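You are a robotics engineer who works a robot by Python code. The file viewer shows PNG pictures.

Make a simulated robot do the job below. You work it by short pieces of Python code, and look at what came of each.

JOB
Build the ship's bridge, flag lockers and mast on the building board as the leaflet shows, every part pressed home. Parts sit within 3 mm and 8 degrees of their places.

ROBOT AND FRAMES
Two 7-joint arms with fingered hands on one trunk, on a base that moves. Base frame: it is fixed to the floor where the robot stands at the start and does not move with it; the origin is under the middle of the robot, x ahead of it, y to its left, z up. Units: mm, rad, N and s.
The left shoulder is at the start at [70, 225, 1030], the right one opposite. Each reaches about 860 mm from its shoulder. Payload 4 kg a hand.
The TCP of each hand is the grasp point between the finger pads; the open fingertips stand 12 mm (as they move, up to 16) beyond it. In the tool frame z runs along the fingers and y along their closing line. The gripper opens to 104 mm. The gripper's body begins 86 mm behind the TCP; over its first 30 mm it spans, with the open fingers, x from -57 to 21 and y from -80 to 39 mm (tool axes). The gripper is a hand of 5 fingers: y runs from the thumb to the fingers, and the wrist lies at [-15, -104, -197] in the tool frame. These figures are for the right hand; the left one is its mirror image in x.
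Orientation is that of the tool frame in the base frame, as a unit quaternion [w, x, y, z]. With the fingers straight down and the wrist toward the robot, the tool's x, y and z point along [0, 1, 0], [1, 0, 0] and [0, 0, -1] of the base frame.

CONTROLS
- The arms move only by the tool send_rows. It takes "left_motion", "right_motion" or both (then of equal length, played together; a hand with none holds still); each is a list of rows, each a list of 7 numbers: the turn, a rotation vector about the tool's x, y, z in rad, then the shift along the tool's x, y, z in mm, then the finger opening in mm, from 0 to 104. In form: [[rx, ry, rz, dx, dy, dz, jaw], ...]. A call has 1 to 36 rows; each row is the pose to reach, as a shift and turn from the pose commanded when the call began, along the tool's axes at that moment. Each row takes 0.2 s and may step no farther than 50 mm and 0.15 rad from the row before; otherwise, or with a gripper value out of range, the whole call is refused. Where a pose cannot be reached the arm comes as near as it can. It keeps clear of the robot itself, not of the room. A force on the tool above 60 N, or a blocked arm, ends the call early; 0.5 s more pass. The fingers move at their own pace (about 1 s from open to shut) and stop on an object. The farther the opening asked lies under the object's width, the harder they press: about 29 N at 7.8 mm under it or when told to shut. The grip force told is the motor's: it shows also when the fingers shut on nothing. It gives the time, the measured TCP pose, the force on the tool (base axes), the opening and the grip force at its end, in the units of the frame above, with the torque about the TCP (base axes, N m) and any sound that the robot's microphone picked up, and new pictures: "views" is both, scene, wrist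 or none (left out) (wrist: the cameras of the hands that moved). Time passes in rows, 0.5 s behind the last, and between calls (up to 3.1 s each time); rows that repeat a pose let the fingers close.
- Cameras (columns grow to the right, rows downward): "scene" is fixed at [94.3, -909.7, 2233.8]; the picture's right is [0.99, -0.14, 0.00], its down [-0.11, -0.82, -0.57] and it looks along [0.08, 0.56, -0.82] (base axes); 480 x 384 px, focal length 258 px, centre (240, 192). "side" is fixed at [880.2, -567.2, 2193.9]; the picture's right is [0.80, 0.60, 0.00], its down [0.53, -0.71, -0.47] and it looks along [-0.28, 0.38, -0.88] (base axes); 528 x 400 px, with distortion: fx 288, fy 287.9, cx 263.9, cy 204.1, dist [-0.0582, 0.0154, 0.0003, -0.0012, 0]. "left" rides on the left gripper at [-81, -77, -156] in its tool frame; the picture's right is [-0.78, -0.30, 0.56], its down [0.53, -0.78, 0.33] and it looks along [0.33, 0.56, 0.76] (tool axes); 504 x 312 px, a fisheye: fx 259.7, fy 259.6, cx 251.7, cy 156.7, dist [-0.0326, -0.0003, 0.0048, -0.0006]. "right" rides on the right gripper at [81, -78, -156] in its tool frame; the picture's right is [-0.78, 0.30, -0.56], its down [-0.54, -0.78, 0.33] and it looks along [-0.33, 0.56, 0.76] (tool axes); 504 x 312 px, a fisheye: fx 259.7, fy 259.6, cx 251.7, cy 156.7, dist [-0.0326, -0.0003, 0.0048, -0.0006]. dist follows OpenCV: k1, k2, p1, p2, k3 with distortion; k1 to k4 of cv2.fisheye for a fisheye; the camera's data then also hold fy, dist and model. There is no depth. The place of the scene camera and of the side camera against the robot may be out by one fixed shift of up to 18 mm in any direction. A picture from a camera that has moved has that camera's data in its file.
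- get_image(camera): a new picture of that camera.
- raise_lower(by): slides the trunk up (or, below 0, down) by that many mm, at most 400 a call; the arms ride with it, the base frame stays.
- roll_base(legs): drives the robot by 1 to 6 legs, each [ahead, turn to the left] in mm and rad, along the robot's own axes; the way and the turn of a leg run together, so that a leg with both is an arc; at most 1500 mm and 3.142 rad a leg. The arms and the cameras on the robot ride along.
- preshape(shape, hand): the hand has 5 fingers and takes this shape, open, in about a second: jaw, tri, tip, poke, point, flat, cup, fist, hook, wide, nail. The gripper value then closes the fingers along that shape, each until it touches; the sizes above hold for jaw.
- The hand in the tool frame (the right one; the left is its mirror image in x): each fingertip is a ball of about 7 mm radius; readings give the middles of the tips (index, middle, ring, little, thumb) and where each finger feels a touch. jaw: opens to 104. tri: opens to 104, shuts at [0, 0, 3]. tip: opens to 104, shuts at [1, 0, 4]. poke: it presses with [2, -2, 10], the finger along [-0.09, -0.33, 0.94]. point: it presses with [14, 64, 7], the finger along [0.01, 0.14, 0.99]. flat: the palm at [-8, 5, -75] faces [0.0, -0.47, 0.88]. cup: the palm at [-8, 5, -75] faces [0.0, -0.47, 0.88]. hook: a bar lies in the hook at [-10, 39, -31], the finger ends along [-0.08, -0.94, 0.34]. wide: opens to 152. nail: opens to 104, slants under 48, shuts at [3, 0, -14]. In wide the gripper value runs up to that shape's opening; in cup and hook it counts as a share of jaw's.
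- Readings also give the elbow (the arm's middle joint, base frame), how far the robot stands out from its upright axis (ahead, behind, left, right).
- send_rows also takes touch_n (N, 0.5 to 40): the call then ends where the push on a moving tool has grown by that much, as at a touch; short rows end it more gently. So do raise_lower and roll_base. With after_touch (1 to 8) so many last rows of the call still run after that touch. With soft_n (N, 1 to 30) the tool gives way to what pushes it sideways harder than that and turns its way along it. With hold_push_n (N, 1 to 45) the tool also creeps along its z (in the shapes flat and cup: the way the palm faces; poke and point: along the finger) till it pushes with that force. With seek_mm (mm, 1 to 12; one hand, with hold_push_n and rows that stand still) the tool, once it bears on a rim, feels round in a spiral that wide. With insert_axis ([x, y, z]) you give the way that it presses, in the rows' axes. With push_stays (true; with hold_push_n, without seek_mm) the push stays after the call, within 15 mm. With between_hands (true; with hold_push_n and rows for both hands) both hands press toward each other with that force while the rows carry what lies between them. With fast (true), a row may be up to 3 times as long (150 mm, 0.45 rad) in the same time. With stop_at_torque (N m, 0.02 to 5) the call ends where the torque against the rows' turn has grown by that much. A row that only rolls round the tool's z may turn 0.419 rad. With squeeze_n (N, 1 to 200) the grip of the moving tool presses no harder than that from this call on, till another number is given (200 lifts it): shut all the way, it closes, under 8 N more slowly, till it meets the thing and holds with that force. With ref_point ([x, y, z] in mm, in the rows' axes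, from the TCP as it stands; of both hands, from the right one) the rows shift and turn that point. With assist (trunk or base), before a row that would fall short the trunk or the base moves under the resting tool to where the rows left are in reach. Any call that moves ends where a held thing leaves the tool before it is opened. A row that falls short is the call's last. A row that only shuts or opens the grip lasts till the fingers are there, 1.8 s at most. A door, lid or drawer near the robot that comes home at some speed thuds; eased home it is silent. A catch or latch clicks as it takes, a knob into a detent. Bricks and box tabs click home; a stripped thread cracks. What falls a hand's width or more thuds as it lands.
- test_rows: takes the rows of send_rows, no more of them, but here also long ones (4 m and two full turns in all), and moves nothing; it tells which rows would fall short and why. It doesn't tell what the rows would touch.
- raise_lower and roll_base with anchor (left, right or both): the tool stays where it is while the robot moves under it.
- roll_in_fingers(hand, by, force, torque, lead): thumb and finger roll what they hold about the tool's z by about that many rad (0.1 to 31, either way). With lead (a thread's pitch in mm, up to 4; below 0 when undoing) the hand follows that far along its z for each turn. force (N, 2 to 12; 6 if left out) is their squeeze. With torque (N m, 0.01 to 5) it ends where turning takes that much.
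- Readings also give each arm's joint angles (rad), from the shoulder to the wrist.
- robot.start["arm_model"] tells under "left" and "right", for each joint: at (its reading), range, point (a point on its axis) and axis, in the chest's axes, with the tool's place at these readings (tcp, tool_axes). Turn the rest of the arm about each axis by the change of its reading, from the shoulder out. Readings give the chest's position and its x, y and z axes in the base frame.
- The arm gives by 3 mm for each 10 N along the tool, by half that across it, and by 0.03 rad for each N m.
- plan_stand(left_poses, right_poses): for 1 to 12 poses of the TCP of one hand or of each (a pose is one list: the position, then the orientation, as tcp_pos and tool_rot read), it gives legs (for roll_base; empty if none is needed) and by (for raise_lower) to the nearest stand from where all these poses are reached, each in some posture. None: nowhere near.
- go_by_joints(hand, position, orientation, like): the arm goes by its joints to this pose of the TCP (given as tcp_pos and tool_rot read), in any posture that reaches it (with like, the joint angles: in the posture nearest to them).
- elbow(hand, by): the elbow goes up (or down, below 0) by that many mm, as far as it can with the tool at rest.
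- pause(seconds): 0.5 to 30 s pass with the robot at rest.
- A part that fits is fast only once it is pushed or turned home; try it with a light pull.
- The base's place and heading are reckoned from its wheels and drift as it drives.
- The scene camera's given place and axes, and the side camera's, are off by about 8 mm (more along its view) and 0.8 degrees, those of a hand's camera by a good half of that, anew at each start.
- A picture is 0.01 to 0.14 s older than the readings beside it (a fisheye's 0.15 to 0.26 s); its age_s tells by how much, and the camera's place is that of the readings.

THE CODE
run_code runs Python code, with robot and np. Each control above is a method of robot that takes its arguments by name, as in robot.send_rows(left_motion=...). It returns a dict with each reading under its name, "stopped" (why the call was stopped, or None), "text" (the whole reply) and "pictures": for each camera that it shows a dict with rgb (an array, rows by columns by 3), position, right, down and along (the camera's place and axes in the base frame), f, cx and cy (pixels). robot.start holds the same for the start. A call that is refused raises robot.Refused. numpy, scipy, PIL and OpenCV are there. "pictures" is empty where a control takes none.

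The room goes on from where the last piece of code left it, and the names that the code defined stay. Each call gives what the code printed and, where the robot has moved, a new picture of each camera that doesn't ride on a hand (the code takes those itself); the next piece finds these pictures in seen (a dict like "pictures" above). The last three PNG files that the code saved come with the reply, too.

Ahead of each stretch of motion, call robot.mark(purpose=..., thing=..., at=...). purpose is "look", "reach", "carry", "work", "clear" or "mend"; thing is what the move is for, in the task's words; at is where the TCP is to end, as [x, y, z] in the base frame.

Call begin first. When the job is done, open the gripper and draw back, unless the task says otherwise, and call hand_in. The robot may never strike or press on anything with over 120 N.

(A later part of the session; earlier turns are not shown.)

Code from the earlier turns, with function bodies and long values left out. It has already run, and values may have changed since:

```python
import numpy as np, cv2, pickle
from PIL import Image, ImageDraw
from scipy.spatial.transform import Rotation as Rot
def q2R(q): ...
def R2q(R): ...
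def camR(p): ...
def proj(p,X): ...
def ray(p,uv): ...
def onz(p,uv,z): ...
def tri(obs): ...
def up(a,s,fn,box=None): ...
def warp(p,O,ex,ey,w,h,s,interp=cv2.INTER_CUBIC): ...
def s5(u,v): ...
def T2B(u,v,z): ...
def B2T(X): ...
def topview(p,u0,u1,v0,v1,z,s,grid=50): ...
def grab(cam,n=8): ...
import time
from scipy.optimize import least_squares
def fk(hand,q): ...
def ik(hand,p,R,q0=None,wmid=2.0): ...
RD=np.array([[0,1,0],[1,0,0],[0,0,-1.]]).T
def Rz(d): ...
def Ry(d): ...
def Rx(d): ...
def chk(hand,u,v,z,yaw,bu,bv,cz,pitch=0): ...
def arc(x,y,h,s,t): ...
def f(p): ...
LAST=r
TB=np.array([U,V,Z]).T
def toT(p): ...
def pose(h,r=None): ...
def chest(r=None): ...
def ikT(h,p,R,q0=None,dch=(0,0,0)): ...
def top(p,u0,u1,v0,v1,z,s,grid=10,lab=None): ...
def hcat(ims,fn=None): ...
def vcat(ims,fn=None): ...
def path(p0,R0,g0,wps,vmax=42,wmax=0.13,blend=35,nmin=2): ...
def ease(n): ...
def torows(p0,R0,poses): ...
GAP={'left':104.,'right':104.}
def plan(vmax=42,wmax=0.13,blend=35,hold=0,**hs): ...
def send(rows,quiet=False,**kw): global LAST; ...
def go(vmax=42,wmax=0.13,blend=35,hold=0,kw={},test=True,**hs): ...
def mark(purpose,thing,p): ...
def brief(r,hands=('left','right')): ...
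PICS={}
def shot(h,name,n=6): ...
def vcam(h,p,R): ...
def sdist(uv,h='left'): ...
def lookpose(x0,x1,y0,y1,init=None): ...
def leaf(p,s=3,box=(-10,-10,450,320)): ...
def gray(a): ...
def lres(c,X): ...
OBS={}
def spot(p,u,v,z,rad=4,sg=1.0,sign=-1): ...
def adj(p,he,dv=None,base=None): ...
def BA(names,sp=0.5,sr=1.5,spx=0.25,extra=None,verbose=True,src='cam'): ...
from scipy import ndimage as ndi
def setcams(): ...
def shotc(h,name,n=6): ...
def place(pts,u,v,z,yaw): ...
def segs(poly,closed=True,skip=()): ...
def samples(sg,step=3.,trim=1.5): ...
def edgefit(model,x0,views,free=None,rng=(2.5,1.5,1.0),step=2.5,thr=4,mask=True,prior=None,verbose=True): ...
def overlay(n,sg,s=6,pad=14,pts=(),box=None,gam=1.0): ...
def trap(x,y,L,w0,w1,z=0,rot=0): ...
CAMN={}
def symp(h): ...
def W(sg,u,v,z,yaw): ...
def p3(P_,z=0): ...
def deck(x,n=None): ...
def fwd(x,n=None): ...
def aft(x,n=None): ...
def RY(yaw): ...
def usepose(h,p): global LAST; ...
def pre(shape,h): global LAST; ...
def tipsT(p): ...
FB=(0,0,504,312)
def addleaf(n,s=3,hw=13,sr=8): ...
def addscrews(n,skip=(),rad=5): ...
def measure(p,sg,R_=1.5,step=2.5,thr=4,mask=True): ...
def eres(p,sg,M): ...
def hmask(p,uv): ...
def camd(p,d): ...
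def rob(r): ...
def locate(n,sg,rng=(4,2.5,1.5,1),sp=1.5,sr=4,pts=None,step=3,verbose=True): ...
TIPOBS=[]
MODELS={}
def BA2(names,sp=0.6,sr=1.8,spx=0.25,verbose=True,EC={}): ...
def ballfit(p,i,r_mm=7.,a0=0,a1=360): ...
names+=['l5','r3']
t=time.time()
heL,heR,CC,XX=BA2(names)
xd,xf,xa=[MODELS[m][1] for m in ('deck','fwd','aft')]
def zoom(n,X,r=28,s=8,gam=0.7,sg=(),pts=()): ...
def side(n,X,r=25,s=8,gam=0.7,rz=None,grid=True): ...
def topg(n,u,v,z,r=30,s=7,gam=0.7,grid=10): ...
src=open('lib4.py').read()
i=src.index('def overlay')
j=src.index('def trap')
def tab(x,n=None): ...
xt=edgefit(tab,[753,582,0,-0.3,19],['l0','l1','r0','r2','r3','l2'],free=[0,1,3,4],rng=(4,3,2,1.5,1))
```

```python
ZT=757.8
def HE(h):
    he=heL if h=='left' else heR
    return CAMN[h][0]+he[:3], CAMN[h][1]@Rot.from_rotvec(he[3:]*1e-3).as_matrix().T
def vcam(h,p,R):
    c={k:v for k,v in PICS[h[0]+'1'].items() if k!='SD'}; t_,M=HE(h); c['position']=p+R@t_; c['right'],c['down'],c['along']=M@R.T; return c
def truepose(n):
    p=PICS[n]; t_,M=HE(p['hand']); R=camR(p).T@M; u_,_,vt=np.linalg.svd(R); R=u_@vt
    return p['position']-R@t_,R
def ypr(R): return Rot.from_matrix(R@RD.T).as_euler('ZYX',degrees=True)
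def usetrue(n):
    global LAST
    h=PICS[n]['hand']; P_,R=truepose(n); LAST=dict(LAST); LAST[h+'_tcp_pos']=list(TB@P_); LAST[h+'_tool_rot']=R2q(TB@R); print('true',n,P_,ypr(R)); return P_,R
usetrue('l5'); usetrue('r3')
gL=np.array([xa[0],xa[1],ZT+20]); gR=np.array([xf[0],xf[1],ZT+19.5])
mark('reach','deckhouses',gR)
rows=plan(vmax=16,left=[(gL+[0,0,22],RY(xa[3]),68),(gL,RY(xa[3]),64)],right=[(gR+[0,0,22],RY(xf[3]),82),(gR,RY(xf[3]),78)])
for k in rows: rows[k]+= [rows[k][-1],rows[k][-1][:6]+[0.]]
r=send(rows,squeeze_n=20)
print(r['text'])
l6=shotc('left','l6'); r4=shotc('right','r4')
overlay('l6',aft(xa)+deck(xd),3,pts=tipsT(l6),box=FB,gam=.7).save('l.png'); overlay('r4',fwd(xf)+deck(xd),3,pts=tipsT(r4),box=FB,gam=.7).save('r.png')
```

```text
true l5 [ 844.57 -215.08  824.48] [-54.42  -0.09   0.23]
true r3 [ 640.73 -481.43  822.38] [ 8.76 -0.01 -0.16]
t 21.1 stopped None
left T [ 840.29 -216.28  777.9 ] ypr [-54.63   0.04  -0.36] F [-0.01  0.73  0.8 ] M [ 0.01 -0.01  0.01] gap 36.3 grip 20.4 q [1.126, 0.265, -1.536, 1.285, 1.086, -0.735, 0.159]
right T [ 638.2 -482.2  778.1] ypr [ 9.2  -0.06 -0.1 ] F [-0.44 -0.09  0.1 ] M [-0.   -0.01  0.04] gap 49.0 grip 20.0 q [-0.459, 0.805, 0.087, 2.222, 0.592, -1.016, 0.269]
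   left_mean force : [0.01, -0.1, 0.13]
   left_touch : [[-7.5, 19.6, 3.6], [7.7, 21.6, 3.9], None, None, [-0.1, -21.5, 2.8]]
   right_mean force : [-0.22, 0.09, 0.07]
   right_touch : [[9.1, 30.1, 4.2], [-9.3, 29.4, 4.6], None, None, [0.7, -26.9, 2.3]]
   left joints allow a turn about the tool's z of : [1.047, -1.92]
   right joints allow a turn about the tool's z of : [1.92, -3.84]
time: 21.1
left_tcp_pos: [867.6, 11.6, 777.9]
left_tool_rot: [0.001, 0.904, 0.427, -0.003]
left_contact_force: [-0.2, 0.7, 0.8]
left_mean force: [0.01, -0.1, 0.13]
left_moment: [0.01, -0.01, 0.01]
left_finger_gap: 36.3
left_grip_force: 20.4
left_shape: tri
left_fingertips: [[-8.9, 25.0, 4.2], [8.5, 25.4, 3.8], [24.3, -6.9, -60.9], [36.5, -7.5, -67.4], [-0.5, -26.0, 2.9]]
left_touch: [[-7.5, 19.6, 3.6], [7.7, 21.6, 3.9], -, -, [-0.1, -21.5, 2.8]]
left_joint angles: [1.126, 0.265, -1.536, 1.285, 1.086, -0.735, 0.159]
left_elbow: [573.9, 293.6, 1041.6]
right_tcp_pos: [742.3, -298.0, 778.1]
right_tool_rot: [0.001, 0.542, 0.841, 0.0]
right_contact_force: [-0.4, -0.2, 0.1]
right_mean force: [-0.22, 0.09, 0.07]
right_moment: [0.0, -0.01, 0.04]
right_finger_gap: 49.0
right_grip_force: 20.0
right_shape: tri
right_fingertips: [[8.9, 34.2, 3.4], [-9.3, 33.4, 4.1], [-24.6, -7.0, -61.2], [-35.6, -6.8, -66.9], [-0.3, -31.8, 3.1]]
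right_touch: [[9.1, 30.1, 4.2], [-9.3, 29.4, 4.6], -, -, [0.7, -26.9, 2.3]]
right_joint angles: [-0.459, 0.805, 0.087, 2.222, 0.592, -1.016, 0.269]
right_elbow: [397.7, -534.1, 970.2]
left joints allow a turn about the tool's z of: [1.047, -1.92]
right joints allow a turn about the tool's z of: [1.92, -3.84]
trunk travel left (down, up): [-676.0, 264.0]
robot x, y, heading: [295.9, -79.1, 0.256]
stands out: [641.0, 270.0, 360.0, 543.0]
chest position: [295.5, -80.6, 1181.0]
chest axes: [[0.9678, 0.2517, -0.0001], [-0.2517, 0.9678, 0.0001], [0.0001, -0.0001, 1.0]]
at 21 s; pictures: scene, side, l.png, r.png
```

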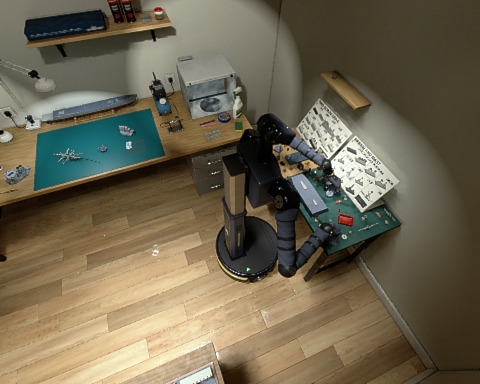

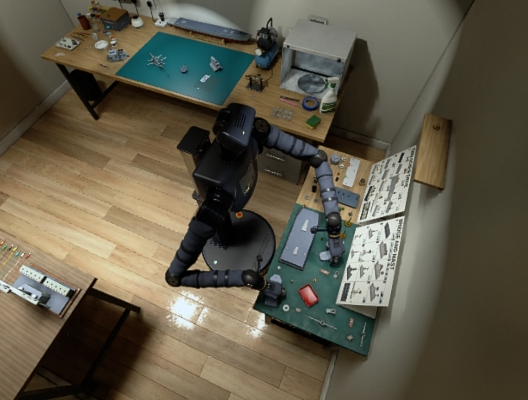

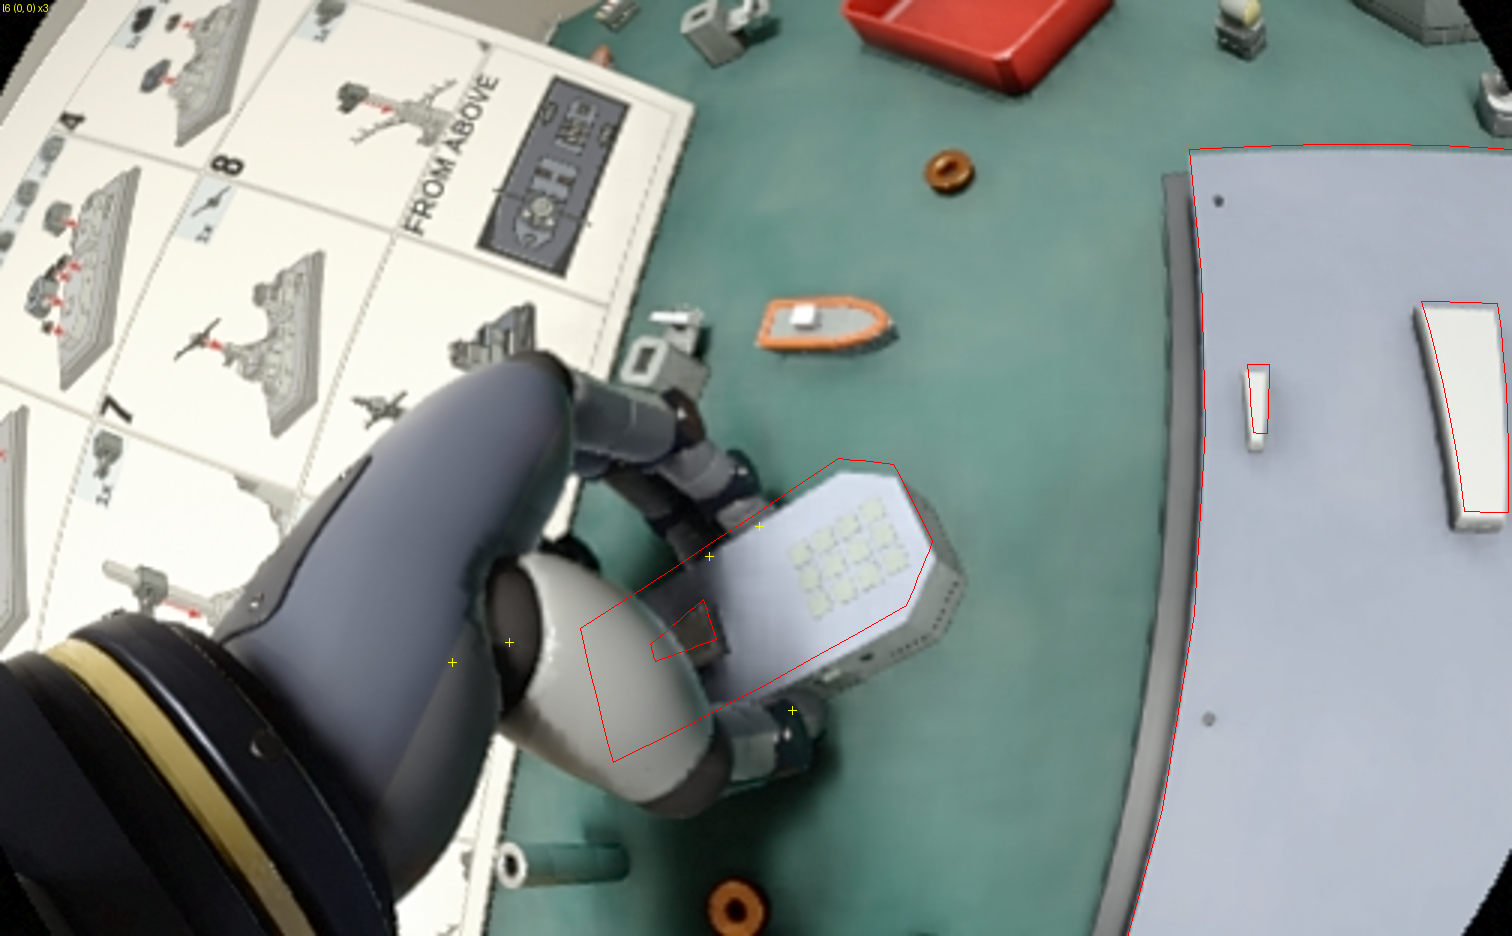

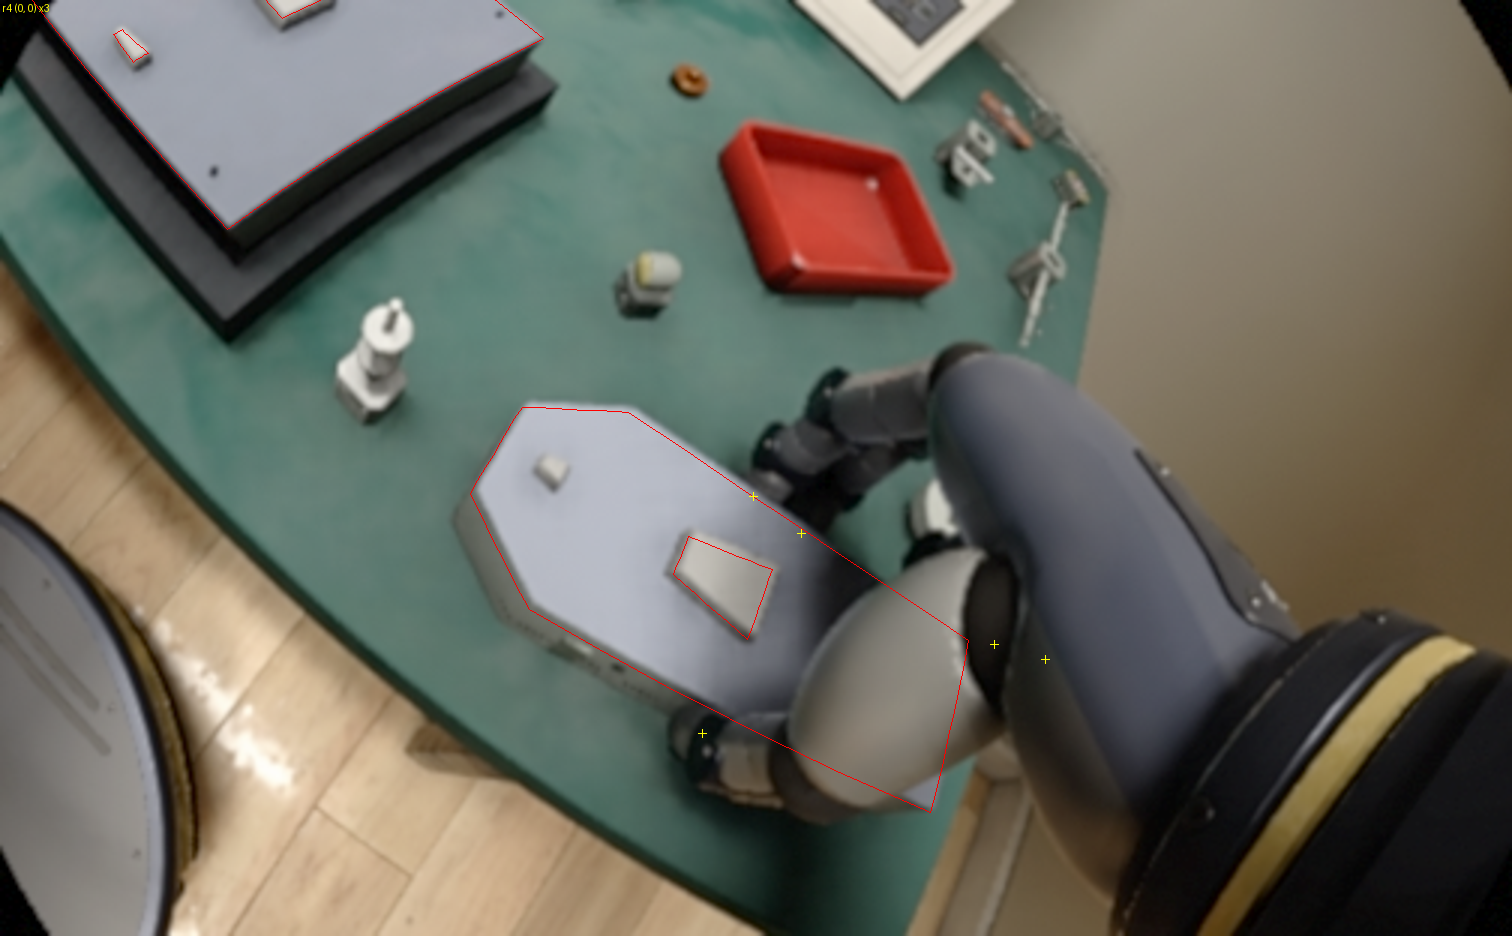

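```python
lib6 = r'''
def Ryaw(yaw): return Rz(90+yaw)
def tf(sg,p,R): return np.asarray(sg,float)@R.T+p
def pyaw(R):
    e=Rot.from_matrix(R@Rz(-90)).as_euler('ZYX',degrees=True); return e
def fitpose(views,sg,p0,R0,sp=(3,3,0.2),sr=(3,3,80),rng=(4,2.5,1.5,1),step=2,pts=None,thr=4,verbose=True,mask=True,extra=None):
    """6 dof pose of local segments sg (array, or function of the view); prior widths in mm and mrad (table axes)"""
    if isinstance(views,str): views=[views]
    S_=lambda n:(sg(n) if callable(sg) else sg)
    d=np.zeros(6); sig=np.r_[sp,sr]
    ps=lambda d:(p0+d[:3],Rot.from_rotvec(d[3:]*1e-3).as_matrix()@R0)
    for R_ in rng:
        Ms=[measure(PICS[n],tf(S_(n),*ps(d)),R_,step,thr,mask) for n in views]
        def f(d):
            P_,R=ps(d); r=[rob(eres(PICS[n],tf(S_(n),P_,R),M)/0.3)*0.6 for n,M in zip(views,Ms)]+[d/sig]
            if pts: r+=[(proj(PICS[n],P_+R@np.array(X,float))-np.array(uv))/0.4 for n,X,uv in pts]
            if extra: r.append(extra(P_,R))
            return np.concatenate(r)
        s=least_squares(f,d); d=s.x
    P_,R=ps(d); sd=np.sqrt(np.diag(np.linalg.inv(s.jac.T@s.jac)))
    if verbose: print('pose',P_,'ypr',pyaw(R),'d',d,'sd',sd,[(len(M),float(np.median(np.abs(eres(PICS[n],tf(S_(n),P_,R),M))).round(2))) for n,M in zip(views,Ms) if len(M)])
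    return P_,R
def inhand(n,P_,R):
    hp,hR=truepose(n); return hR.T@(P_-hp),hR.T@R
def held(n,g):
    hp,hR=truepose(n); return hp+hR@g[0],hR@g[1]
def handfor(g,P_,R):
    hR=R@g[1].T; return P_-hR@g[0],hR
def locpts(n):
    return [(XX[k],OBS[k][n]) for k in OBS if n in OBS[k] and k in XX]
def loc(n,sg,leafs=True,scr=(),**kw):
    a=addleaf(n) if leafs else 0
    locate(n,sg,pts=locpts(n) or None,verbose=False,**kw); b=addscrews(n,skip=scr,rad=2.5)
    p=PICS[n]; c=adj(p,heL if p['hand']=='left' else heR)
    locate(n,sg,pts=locpts(n) or None,rng=(1.5,1),verbose=False,sp=1,sr=2.5)
    M=measure(p,sg,1,3)
    print('loc',n,'leaf',a,'screws',len(b),'edges',len(M),np.median(np.abs(eres(p,sg,M))).round(2) if len(M) else None,'shift',p['position']-c['position'],Rot.from_matrix(camR(p).T@camR(c)).as_rotvec()*1e3,'tcp true',truepose(n)[0],'read',p['tcp'],p['tcpc'])
'''
open('lib6.py','w').write(lib6); exec(lib6)
HF=xf[2]-ZT; HA=xa[2]-ZT; print(HF,HA)
FWD=np.array(W(segs(p3(symp([(xf[4]/2,xf[6]),(xf[7],xf[5]),(-xf[4]/2,xf[5])]),HF))+segs(trap(xf[8],0,xf[9],xf[10],xf[11],HF+xf[12])),0,0,0,-90))
AFT=np.array(W(segs(p3(symp([(xa[4]/2,xa[5]),(xa[7],xa[5]),(-xa[4]/2,xa[6])]),HA))+segs(trap(xa[8],0,xa[9],xa[10],xa[11],HA+xa[12])),0,0,0,-90))
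DECK=np.array(deck(xd))
loc('l6',DECK); loc('r4',DECK)
PA=fitpose('l6',AFT[:6],np.array([xa[0],xa[1],ZT]),Ryaw(xa[3])); gA=inhand('l6',*PA)
PF=fitpose('r4',FWD,np.array([xf[0],xf[1],ZT]),Ryaw(xf[3])); gF=inhand('r4',*PF)
print(gA,gF)
hcat([overlay('l6',tf(AFT,*PA),5),overlay('r4',tf(FWD,*PF),4)],'a.png'); overlay('l6',DECK,3,box=FB).save('l.png')
```

```text
25.682652004547776 23.455869899806657
loc l6 leaf 15 screws 2 edges 176 0.16 shift [-0.81 -0.8   1.11] [-0.47 -1.46 -0.14] tcp true [ 840.93 -215.71  776.76] read [ 840.29 -216.28  777.9 ] [ 841.51 -214.84  775.48]
loc r4 leaf 0 screws 2 edges 72 0.05 shift [-0.42  0.13 -0.31] [-0.49  0.34  0.23] tcp true [ 638.43 -482.67  777.82] read [ 638.2 -482.2  778.1] [ 638.9  -482.74  778.13]
pose [ 841.59 -214.3   757.81] ypr [-55.51  -0.02   0.01] d [ -0.83   1.57   0.01  -0.24  -0.3  -16.52] sd [0.16 0.15 0.19 2.81 2.93 4.3 ] [(61, 0.07)]
pose [ 639.8  -481.69  758.06] ypr [ 8.74  0.06 -0.06] d [ 0.89 -0.21  0.26 -1.15  0.86 -5.73] sd [0.12 0.09 0.15 2.3  2.49 1.77] [(160, 0.12)]
(array([ 1.43, -0.74, 18.94]), array([[ 1.  ,  0.01, -0.  ],
       [ 0.01, -1.  , -0.  ],
       [-0.  ,  0.  , -1.  ]])) (array([ 0.77,  1.53, 19.75]), array([[ 1.  ,  0.01, -0.  ],
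       [ 0.01, -1.  , -0.  ],
       [-0.  ,  0.  , -1.  ]]))
at 21 s; pictures: a.png, l.png
```

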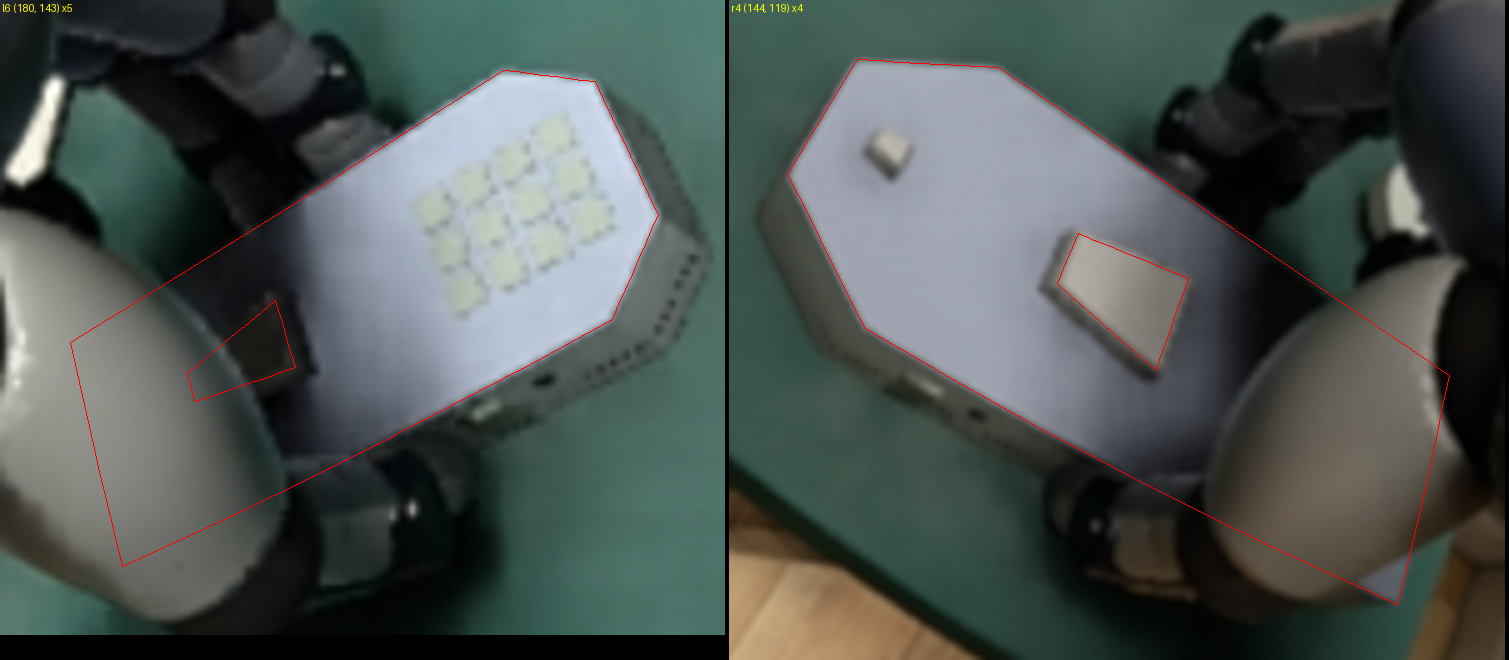

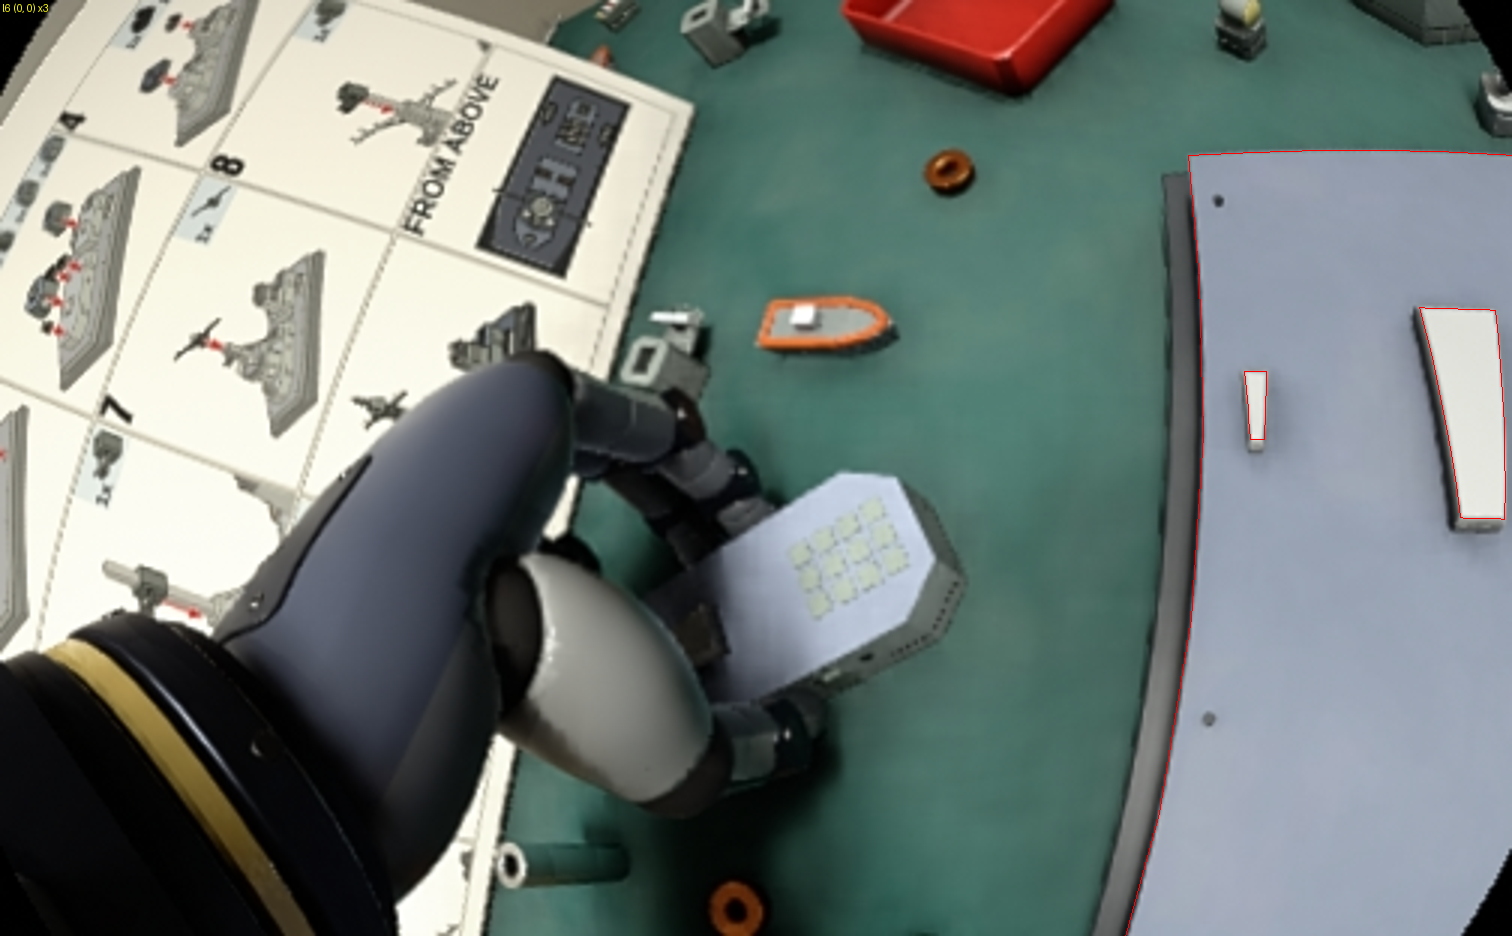

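```python
DP=np.array(xd[:3]); DR=Ryaw(xd[3])
def ondeck(x,y,z=0): return DP+DR@np.array([x,y,z],float)
usetrue('l6'); usetrue('r4')
tF=ondeck(xd[8],0); hp,hR=handfor(gF,tF+[0,0,11],DR)
pl,Rl=pose('left'); pr,Rr_=pose('right')
wL=np.array([790,95,900.])
print(hp,ypr(hR),ikT('left',wL,Rl),ikT('right',hp,hR))
rows=plan(vmax=38,left=[(pl+[-5,0,115],Rl,0),(wL,Rl,0)],right=[(pr+[0,0,90],Rr_,0),(hp+[0,0,45],hR,0),(hp,hR,0)],hold=1)
print(len(rows['left_motion']),robot.test_rows(**rows)['text'])
for i in range(len(rows['left_motion'])): print(pl+Rl@rows['left_motion'][i][3:6],pr+Rr_@rows['right_motion'][i][3:6])
```

```text
true l6 [ 840.93 -215.71  776.76] [-54.7    0.09  -0.23]
true r4 [ 638.43 -482.67  777.82] [ 9.26  0.06 -0.08]
[ 674.99 -113.83  823.86] [-0.11  0.01 -0.02] (array([ 0.9 ,  1.09, -0.97,  1.79,  1.52, -1.02, -0.4 ]), np.float64(0.0), np.float64(0.0), array([ 478.32,  351.82, 1085.72])) (array([ 0.29, -0.01, -0.95,  1.99, -0.29, -1.77,  0.85]), np.float64(0.0), np.float64(0.0), array([ 437.59, -364.07,  868.39]))
16 every row is in reach
left fingertips at the last pose, as now bent (base frame): [[752.0, 278.0, 896.0], [762.0, 290.0, 896.0], [749.0, 324.0, 961.0], [755.0, 333.0, 967.0], [717.0, 317.0, 897.0]]
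right fingertips at the last pose, as now bent (base frame): [[711.0, 86.0, 822.0], [715.0, 69.0, 821.0], [680.0, 42.0, 887.0], [683.0, 32.0, 892.0], [649.0, 60.0, 823.0]]
[ 840.19 -215.71  793.87] [ 638.43 -482.67  797.93]
[ 838.95 -215.71  822.38] [ 638.43 -482.67  831.44]
[ 837.58 -215.71  853.75] [ 638.91 -477.81  863.87]
[ 836.04 -214.03  883.46] [ 642.18 -444.84  867.93]
[ 832.45 -192.17  892.39] [ 645.74 -408.9   868.03]
[ 827.86 -161.1   893.21] [ 649.4  -372.02  868.13]
[ 823.26 -130.03  894.03] [ 653.06 -335.13  868.24]
[818.67 -98.96 894.86] [ 656.71 -298.25  868.34]
[814.08 -67.89 895.68] [ 660.37 -261.37  868.44]
[809.49 -36.81 896.51] [ 663.93 -225.43  868.54]
[804.89  -5.74 897.33] [ 667.58 -188.54  868.65]
[800.3   25.33 898.15] [ 671.24 -151.66  868.75]
[795.71  56.4  898.98] [ 674.51 -118.69  864.88]
[792.09  80.88 899.63] [ 674.99 -113.83  840.13]
[790.  95. 900.] [ 674.99 -113.83  823.86]
[790.  95. 900.] [ 674.99 -113.83  823.86]
at 21 s; pictures: scene, side
```

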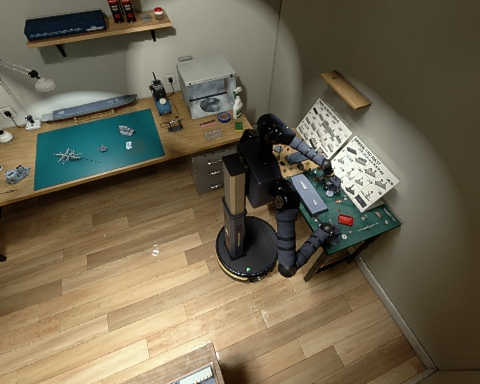

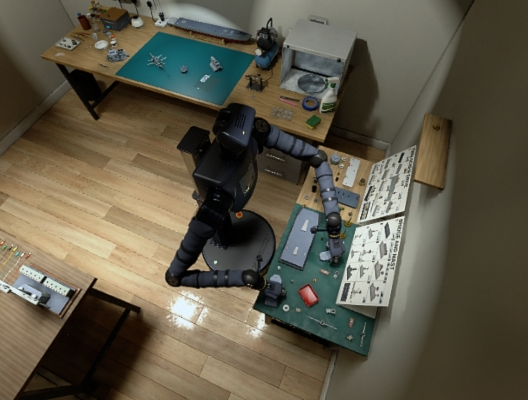

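```python
mark('carry','forward deckhouse',hp)
r=send(rows)
r5=shotc('right','r5'); l7=shotc('left','l7')
overlay('r5',list(DECK)+list(tf(FWD,*held('r5',gF))),3,box=FB,gam=.7).save('r.png'); overlay('l7',list(DECK)+list(tf(FWD,*held('r5',gF)))+list(tf(AFT,*held('l7',gA))),3,box=FB,gam=.7).save('l.png')
```

```text
t 24.7 stopped None
left T [790.44  95.7  901.6 ] ypr [-54.63   0.04  -0.36] F [-0.14  0.25 -1.  ] M [-0.02 -0.04  0.01] gap 35.4 grip 19.6 q [1.196, 1.143, -1.347, 1.789, 1.637, -0.881, -0.4]
right T [ 676.05 -111.76  824.5 ] ypr [0.08 0.21 0.27] F [ 0.59  0.25 -1.7 ] M [0.   0.01 0.01] gap 48.1 grip 19.9 q [0.34, 0.026, -0.99, 1.99, -0.236, -1.784, 0.913]
   left_touch : [[-7.6, 20.0, 3.9], [8.4, 20.9, 4.4], None, None, [-0.4, -22.4, 2.5]]
   right_touch : [[9.4, 29.6, 3.4], [-9.4, 30.0, 3.6], None, None, [-0.8, -27.4, 2.4]]
   left joints allow a turn about the tool's z of : [2.793, -2.967]
   right joints allow a turn about the tool's z of : [0.349, -4.538]
at 25 s; pictures: scene, side, r.png, l.png
```

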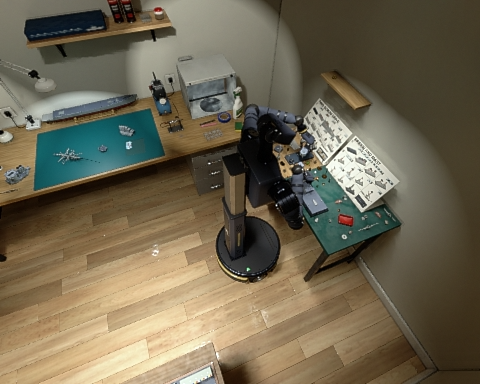

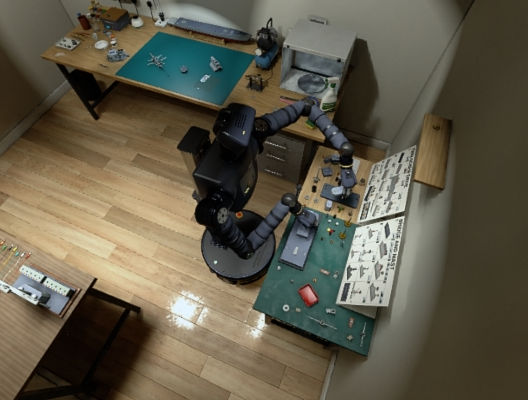

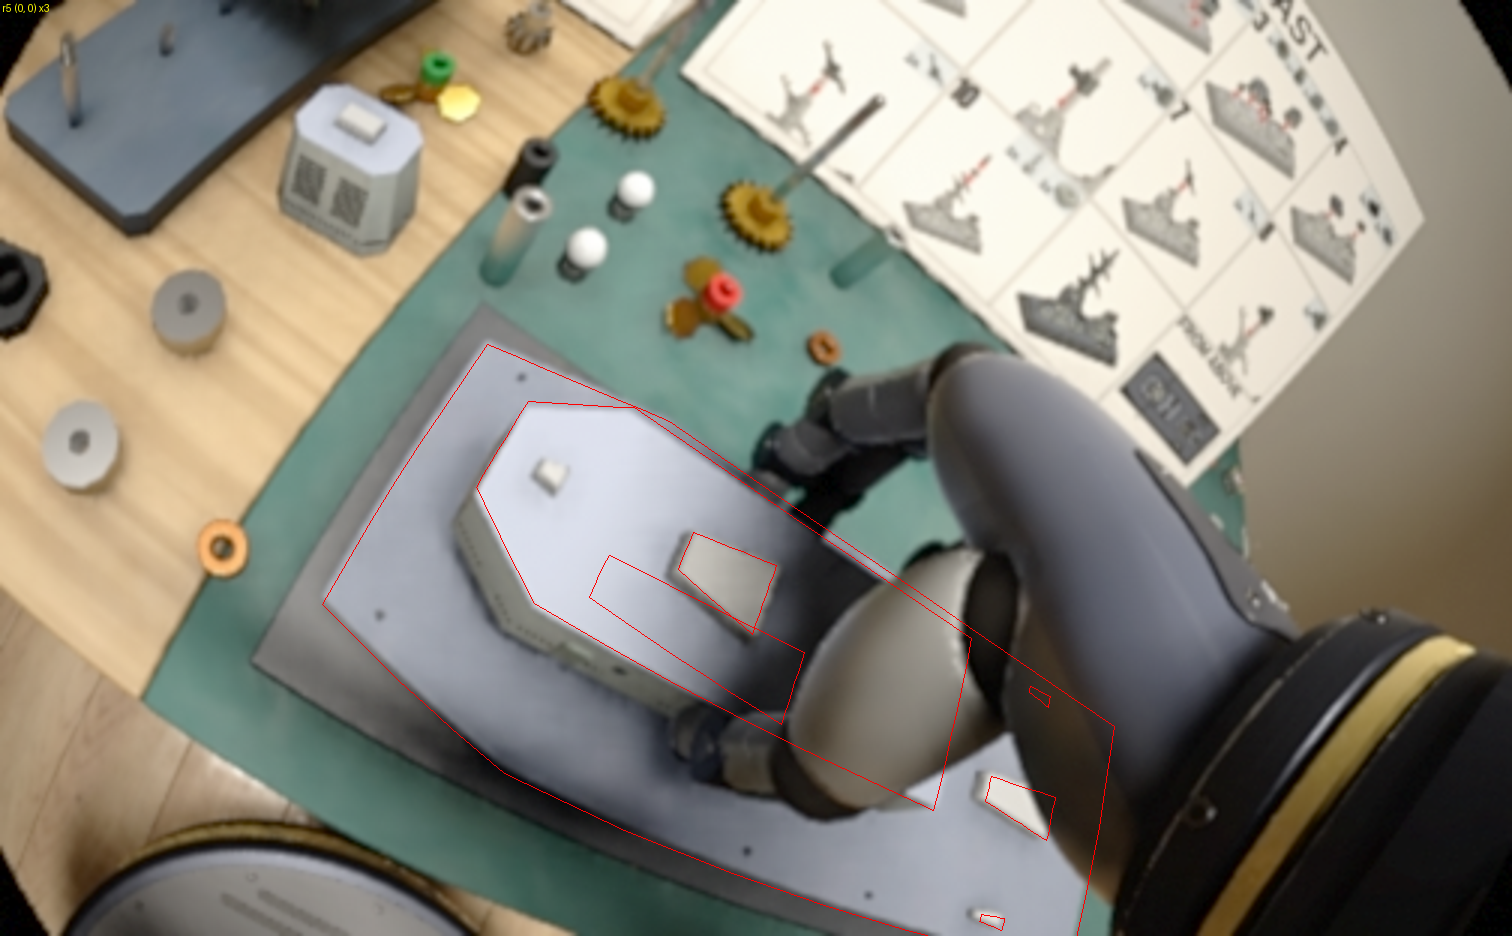

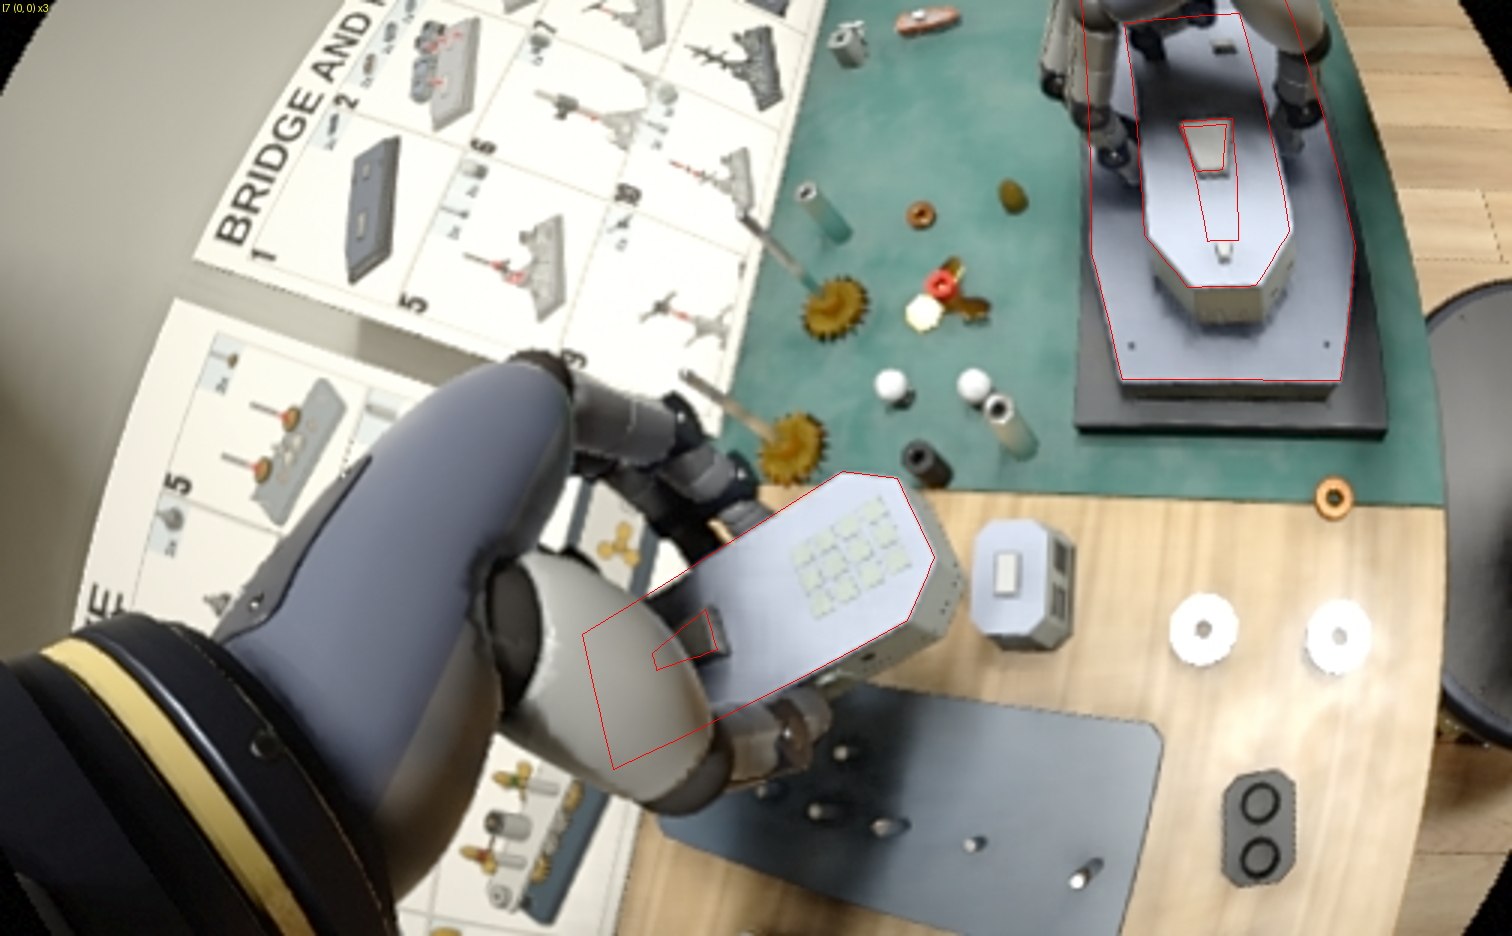

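```python
lib7 = r'''
class occ:
    """within this block, the convex hulls of these 3D point sets hide the picture"""
    def __init__(s,n,*sets): s.p=PICS[n]; s.sets=sets
    def __enter__(s):
        p=s.p; hmask(p,np.zeros((1,2))); s.old=p['SD']; m=(s.old>0).astype(np.uint8)
        for X in s.sets:
            X=np.asarray(X,float)
            uv=X if X.shape[-1]==2 else proj(p,X.reshape(-1,3))
            cv2.fillConvexPoly(m,cv2.convexHull(np.round(uv).astype(np.int32)),0)
        p['SD']=(ndi.distance_transform_edt(m)-ndi.distance_transform_edt(1-m)).astype(np.float16)
    def __exit__(s,*a): s.p['SD']=s.old
def solid(sg,P_,R,grow=1.0):
    X=np.asarray(sg,float).reshape(-1,3); Y=X*[grow,grow,0]
    return np.vstack([X,Y])@R.T+P_
def handpts(p,R,h,gap=50):
    sx=1 if h=='right' else -1
    a=[[x*sx,y,z] for x in(-18,18) for y,z in((gap/2+2,12),(gap/2+18,10),(75,-50),(30,-90))]
    b=[[x*sx,y,z] for x in(-12,12) for y,z in((-gap/2-2,12),(-gap/2-18,10),(-68,-40),(-20,-80))]
    c=[[x*sx,y,z] for x in(-58,26) for y,z in((-80,-90),(-60,-45),(60,-45),(40,-130),(-120,-220),(-60,-220))]
    return [np.array(q,float)@R.T+p for q in(a,b,c)]
def addscrews(n,skip=(),rad=5):
    p=PICS[n]; out=[]
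    for i in range(8):
        k='sc%d'%i; X=XX[k]
        if i in skip or (X-p['position'])@p['along']<0 or hmask(p,proj(p,X[None]))[0]<4: continue
        uv,d,Y=spot(p,*X,rad=rad,sg=0.9)
        if d>2.5 and np.linalg.norm(Y-X)<rad*.75: OBS[k][n]=uv; out.append((i,round(float(d),1),np.round(Y-X,1)[:2]))
    return out
'''
open('lib7.py','w').write(lib7); exec(lib7)
src=open('lib5.py').read(); i=src.index('def addleaf'); j=src.index('def addscrews')
exec(src[i:j].replace("sdist(proj(p,G),p['hand']).min()<3","hmask(p,proj(p,G)).min()<2"))
H_=held('r5',gF); So=solid(FWD,*H_,1.07)
with occ('r5',So): loc('r5',DECK)
hr=truepose('r5')
with occ('l7',So,solid(AFT,*held('l7',gA),1.1),*handpts(*hr,'right')): loc('l7',DECK)
P1=fitpose('r5',FWD,*held('r5',gF),sp=(1,1,.3),sr=(15,15,20),rng=(2,1.5,1))
with occ('l7',*handpts(*hr,'right')): P2=fitpose(['r5','l7'],FWD,*P1,sp=(2,2,2),sr=(20,20,20),rng=(2,1.5,1))
print('target',tF,xd[3],'held',held('r5',gF)[0])
hcat([overlay('r5',list(DECK[:6])+list(tf(FWD,*P2)),3.3,box=(70,90,380,312)),overlay('l7',list(DECK[:6])+list(tf(FWD,*P2)),5,box=(340,0,480,150))],'a.png')
```

```text
loc r5 leaf 26 screws 4 edges 156 0.11 shift [-1.77 -1.39  1.46] [-0.1   0.97  2.73] tcp true [ 675.2  -113.72  824.64] read [ 676.05 -111.76  824.5 ] [ 676.91 -112.52  823.24]
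loc l7 leaf 15 screws 2 edges 67 0.15 shift [-0.53 -1.18  0.74] [ 2.86 -0.7  -0.72] tcp true [790.59  95.15 902.5 ] read [790.44  95.7  901.6 ] [791.01  95.93 901.74]
pose [ 676.29 -113.44  804.76] ypr [ 0.41  0.8  -0.23] d [-0.39 -0.59 -0.13 -9.73 11.54 13.62] sd [0.21 0.16 0.2  4.39 4.8  2.42] [(154, 0.13)]
pose [ 676.75 -113.74  804.34] ypr [ 0.18  0.35 -0.84] d [  0.46  -0.31  -0.42 -10.68  -7.89  -3.98] sd [0.17 0.12 0.16 2.89 4.55 1.78] [(148, 0.13), (69, 0.21)]
target [ 676.52 -113.07  793.1 ] -0.631290530026754 held [ 676.67 -112.84  804.89]
at 25 s; pictures: a.png
```

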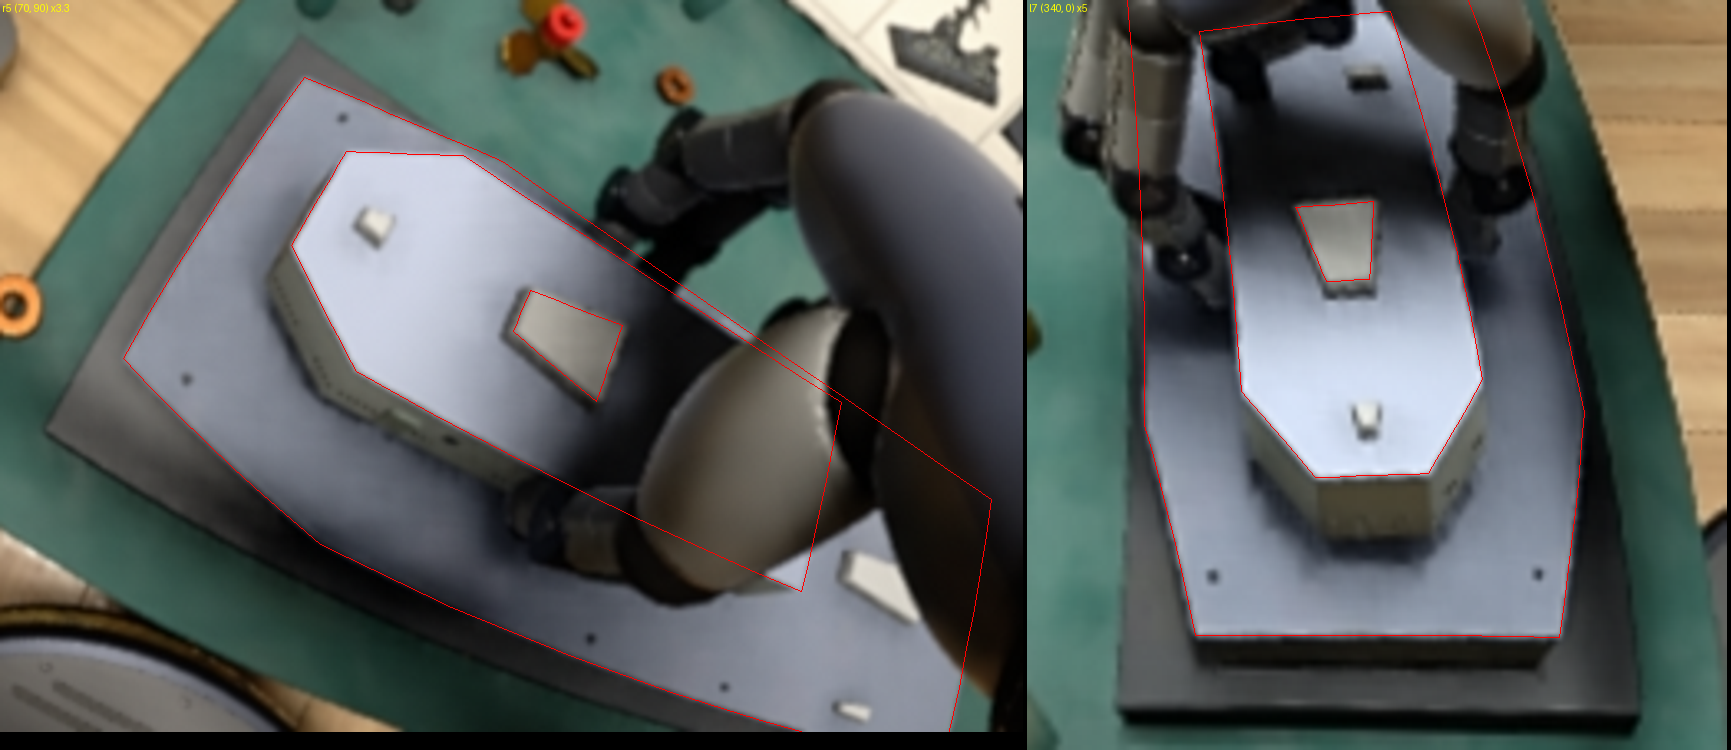

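```python
def relrows(h,steps,gap=None,center=None):
    """steps: (shift in table frame, rotation vector in table frame[, gap]) from the commanded pose; the turn is about center"""
    p0,R0=pose(h); c=p0 if center is None else center; out=[]
    for st in steps:
        Q=Rot.from_rotvec(st[1]).as_matrix() if len(st)>1 and st[1] is not None else np.eye(3)
        g=st[2] if len(st)>2 else (GAP[h] if gap is None else gap)
        out.append((c+Q@(p0-c)+np.array(st[0],float),Q@R0,g))
    return {h+'_motion':torows(p0,R0,out)}
def lower(h,cur,tgt,over=1.5,touch=4,clear=None,step=2.0,**kw):
    """bring the held part from pose cur onto pose tgt: line up first, then straight down"""
    d=tgt[0]-cur[0]; rv=Rot.from_matrix(tgt[1]@cur[1].T).as_rotvec(); dz=-d[2]+over
    first=min(2.,dz/3) if clear is None else clear
    n=int(np.ceil((dz-first)/step)); zs=[first/2,first]+list(first+(dz-first)*np.arange(1,n+1)/n)
    st=[([d[0],d[1],-z],rv) for z in zs]
    print('shift',d,'turn',np.degrees(rv))
    return send(relrows(h,st,center=cur[0]),touch_n=touch,**kw)
usetrue('r5')
cur=((P1[0]+P2[0])/2,Rz(0.25)@Rz(90)@Rot.from_euler('YX',[0,0]).as_matrix())
cur=(cur[0],Rot.from_euler('ZYX',[0.25,0.3,-0.5],degrees=True).as_matrix()@Rz(90))
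z0=pose('right')[0][2]
mark('work','forward deckhouse',pose('right')[0]-[0,0,11.4])
r=lower('right',cur,(tF,DR))
print('went down',z0-pose('right')[0][2])
```

```text
true r5 [ 675.2  -113.72  824.64] [0.16 0.14 0.31]
shift [ -0.     0.52 -11.45] turn [ 0.5  -0.3  -0.88]
t 26.6 stopped None
right T [ 674.86 -111.54  813.8 ] ypr [-0.98 -0.12  0.97] F [2.38 1.12 1.  ] M [ 0.02 -0.04  0.02] gap 48.1 grip 20.1 q [0.318, 0.035, -0.998, 1.976, -0.258, -1.749, 0.941]
   left_touch : [[-9.3, 20.2, 3.6], [8.0, 20.0, 4.0], None, None, [-1.9, -23.1, 3.1]]
   right_touch : [[9.2, 29.9, 4.9], [-9.6, 29.2, 3.7], None, None, [-1.3, -27.0, 3.3]]
   right joints allow a turn about the tool's z of : [0.349, -4.538]
went down 10.840976539907842
at 27 s; pictures: scene, side
```

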